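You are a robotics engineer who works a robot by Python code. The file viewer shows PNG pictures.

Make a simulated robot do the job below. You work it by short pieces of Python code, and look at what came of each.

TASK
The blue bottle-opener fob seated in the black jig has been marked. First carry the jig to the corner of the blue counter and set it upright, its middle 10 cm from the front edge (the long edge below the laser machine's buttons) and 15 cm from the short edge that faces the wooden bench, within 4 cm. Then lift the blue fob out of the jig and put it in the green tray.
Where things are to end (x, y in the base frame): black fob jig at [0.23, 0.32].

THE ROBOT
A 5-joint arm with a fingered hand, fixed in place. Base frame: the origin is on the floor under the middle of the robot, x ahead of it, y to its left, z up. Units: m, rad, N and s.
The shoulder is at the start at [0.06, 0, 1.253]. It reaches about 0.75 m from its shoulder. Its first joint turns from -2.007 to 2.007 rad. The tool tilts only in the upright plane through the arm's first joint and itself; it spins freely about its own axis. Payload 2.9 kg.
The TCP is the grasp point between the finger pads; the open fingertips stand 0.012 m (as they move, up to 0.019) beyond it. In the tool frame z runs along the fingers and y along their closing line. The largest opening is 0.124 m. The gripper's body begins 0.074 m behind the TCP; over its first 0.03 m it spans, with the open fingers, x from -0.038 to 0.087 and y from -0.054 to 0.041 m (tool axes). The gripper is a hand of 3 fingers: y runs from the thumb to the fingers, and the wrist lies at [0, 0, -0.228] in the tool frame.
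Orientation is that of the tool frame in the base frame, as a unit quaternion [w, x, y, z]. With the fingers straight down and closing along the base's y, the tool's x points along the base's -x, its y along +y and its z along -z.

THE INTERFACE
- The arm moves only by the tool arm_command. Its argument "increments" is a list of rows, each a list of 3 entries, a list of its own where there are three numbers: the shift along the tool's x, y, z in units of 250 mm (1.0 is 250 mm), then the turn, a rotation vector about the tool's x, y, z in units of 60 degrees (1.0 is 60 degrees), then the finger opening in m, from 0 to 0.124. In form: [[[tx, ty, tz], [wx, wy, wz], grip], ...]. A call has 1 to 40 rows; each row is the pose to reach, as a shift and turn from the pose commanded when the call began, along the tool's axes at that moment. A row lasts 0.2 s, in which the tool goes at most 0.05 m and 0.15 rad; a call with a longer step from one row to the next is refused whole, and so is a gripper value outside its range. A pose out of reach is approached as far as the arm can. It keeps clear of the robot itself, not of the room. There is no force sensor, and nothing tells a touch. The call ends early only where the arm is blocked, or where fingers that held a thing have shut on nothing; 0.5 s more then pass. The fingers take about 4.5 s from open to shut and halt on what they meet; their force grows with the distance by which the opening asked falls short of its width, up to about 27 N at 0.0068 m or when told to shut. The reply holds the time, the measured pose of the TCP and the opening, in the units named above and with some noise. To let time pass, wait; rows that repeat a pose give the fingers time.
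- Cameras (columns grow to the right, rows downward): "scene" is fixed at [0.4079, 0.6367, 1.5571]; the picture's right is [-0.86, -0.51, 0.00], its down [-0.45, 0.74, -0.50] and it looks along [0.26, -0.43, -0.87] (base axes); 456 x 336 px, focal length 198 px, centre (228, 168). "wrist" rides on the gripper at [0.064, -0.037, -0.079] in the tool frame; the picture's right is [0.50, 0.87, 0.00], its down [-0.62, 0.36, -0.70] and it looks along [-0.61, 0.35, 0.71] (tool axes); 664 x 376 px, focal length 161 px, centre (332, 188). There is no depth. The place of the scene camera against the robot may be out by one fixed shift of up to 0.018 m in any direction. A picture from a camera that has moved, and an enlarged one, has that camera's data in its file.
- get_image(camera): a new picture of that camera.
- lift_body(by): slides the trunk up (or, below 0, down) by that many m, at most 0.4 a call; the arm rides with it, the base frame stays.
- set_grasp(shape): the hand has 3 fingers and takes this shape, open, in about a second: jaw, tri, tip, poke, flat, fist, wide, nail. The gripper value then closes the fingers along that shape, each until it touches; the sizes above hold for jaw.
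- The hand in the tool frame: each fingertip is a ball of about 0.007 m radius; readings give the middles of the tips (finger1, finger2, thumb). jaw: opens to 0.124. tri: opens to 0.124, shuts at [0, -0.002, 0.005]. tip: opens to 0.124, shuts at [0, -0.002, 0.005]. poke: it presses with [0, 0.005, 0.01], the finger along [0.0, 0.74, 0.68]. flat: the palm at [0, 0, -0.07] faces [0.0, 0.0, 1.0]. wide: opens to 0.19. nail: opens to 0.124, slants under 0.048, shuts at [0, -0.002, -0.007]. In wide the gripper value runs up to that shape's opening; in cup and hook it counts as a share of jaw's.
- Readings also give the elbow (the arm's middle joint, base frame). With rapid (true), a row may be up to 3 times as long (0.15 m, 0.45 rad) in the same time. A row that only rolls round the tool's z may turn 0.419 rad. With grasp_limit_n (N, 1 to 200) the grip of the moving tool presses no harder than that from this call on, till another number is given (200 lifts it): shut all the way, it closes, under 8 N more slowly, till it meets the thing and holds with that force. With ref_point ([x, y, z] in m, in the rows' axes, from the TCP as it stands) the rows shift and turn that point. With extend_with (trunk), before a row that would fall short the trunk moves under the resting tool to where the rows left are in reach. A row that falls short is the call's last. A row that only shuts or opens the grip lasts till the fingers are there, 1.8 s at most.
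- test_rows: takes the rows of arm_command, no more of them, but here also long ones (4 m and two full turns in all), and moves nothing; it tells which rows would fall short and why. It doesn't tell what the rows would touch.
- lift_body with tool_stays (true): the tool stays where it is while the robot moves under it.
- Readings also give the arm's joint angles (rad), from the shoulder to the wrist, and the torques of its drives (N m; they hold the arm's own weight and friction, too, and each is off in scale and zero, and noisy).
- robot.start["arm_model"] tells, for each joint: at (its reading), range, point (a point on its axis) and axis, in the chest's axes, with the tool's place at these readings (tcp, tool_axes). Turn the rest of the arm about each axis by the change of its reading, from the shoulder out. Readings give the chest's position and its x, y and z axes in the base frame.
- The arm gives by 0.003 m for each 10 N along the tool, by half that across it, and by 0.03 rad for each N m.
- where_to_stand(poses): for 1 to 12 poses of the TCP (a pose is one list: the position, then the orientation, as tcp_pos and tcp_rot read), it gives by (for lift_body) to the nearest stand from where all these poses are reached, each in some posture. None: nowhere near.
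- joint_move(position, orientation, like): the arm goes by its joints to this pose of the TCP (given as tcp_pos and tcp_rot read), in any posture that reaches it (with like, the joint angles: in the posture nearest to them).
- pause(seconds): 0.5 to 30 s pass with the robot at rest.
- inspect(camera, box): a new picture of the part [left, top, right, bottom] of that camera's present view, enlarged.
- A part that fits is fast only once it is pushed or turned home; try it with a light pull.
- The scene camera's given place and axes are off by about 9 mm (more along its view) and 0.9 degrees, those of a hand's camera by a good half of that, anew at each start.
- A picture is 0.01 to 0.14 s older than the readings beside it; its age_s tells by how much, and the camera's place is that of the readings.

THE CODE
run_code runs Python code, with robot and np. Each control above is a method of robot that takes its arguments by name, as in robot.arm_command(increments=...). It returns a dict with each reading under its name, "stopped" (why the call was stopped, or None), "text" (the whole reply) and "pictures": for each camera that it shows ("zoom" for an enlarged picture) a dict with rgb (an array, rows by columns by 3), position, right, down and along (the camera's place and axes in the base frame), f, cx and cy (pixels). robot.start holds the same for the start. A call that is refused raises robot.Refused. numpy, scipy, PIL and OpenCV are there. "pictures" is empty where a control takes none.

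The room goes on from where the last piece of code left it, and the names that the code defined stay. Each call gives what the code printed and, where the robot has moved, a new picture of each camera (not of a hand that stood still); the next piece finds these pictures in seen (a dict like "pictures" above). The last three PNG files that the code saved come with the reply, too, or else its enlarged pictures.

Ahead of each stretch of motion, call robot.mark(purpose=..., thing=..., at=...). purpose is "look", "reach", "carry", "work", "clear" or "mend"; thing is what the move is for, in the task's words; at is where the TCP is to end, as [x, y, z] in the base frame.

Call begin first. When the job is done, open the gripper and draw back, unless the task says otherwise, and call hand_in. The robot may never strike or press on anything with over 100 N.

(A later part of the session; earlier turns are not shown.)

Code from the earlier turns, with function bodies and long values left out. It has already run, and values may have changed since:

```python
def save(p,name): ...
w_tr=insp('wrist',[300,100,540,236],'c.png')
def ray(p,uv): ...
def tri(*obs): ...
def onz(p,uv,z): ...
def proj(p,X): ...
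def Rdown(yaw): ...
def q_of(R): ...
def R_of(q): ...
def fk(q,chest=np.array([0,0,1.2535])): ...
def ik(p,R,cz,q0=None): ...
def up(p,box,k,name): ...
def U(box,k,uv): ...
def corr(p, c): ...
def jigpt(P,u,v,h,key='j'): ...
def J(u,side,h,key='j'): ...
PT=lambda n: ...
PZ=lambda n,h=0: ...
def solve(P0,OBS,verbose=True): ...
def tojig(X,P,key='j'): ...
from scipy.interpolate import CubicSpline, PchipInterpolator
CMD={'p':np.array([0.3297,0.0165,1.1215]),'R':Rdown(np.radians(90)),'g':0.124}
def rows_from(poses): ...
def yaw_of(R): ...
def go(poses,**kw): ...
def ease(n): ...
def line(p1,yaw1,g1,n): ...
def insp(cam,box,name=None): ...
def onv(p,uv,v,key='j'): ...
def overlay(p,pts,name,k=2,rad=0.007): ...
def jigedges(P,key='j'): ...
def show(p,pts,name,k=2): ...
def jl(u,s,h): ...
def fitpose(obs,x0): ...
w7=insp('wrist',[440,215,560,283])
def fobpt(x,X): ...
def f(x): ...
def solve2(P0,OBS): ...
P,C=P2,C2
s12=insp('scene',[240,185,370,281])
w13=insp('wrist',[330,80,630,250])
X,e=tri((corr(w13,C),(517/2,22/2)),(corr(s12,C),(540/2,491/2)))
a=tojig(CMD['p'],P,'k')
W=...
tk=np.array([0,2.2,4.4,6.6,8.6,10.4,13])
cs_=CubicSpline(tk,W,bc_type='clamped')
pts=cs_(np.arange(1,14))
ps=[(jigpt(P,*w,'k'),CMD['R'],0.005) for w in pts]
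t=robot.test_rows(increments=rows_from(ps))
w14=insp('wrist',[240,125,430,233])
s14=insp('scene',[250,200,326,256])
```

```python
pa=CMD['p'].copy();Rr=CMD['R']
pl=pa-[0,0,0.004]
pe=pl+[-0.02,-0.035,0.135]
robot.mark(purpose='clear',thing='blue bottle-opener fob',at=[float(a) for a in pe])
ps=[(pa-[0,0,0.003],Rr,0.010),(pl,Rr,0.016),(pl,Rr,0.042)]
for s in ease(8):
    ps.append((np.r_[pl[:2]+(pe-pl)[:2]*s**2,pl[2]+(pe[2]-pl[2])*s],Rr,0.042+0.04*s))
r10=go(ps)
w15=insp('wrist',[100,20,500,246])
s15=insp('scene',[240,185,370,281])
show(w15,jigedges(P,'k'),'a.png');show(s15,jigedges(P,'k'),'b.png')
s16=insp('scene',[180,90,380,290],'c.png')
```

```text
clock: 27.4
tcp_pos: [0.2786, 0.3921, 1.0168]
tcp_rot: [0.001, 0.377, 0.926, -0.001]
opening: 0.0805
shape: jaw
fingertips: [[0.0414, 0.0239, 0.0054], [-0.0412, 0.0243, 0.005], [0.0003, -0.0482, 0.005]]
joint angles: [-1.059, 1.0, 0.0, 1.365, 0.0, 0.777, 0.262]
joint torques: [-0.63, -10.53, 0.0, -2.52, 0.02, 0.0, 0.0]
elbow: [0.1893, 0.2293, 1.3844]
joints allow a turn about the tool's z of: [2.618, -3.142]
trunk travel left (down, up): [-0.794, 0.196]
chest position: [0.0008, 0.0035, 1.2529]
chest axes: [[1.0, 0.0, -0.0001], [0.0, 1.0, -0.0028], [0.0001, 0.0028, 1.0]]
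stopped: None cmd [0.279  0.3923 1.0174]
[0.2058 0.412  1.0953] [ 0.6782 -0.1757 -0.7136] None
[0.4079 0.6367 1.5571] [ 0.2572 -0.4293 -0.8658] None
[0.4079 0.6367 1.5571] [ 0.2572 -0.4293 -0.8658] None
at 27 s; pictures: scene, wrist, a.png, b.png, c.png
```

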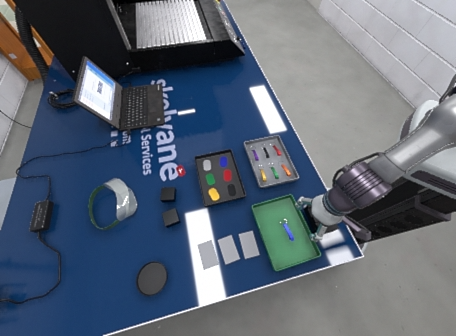

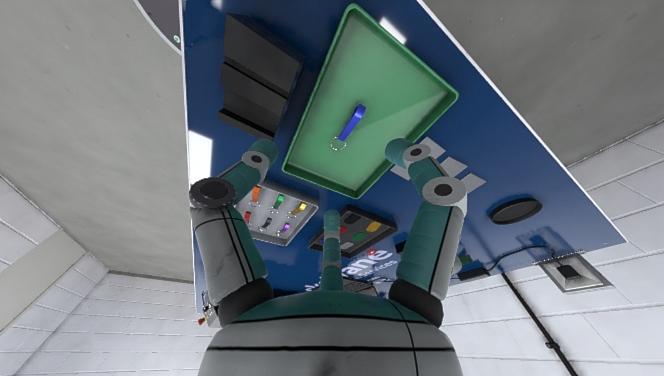

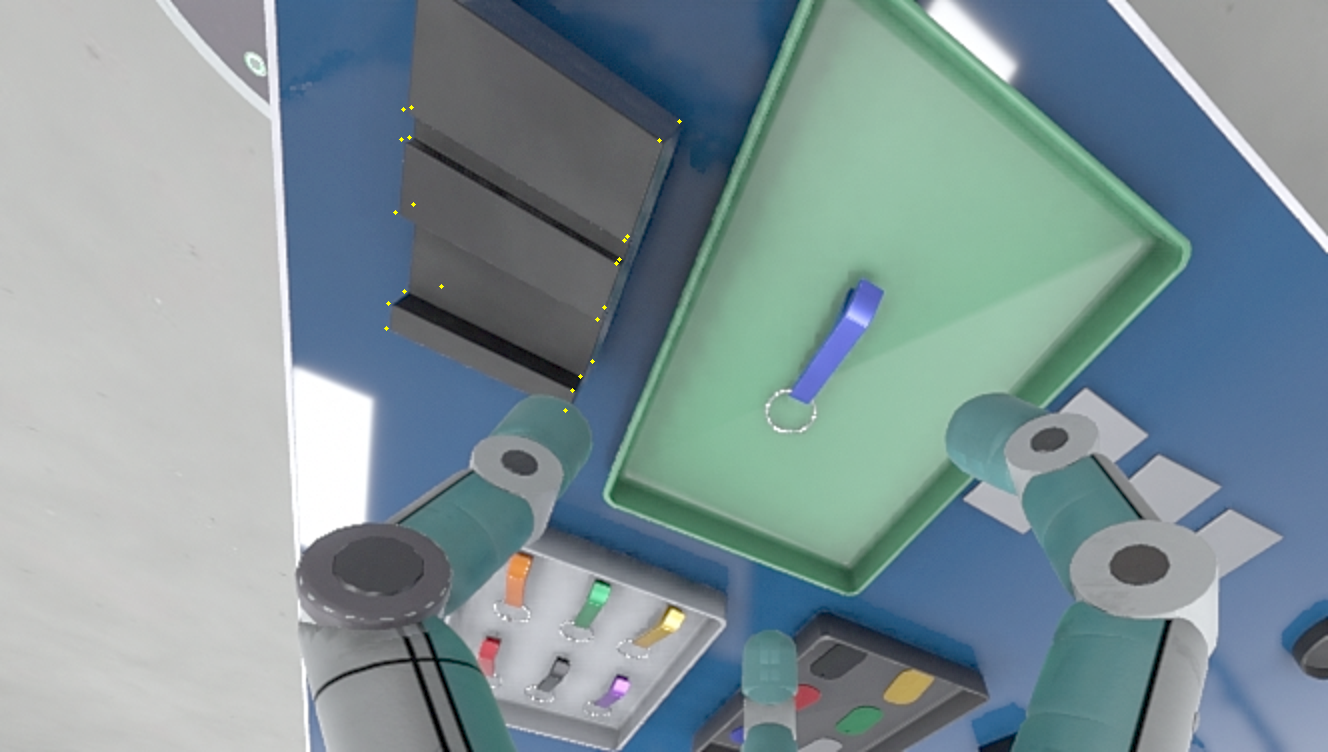

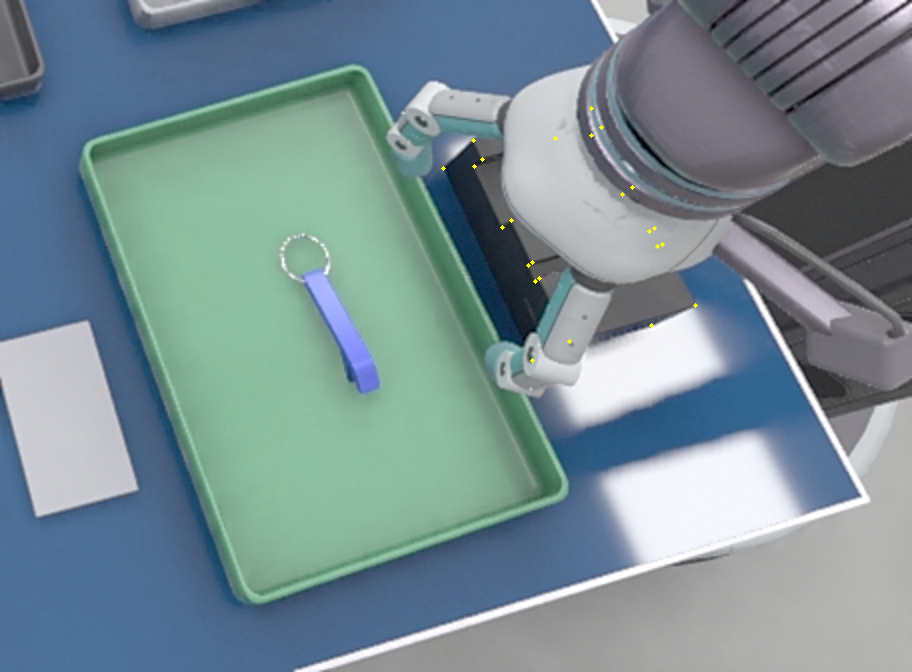

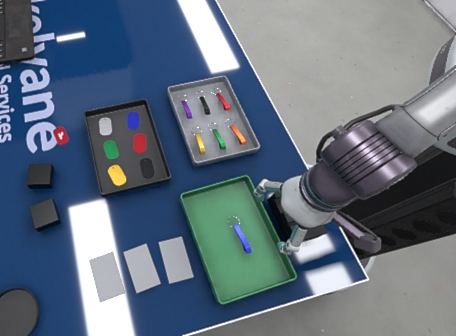

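Request:
hand_in()

```text
Handed in.
```

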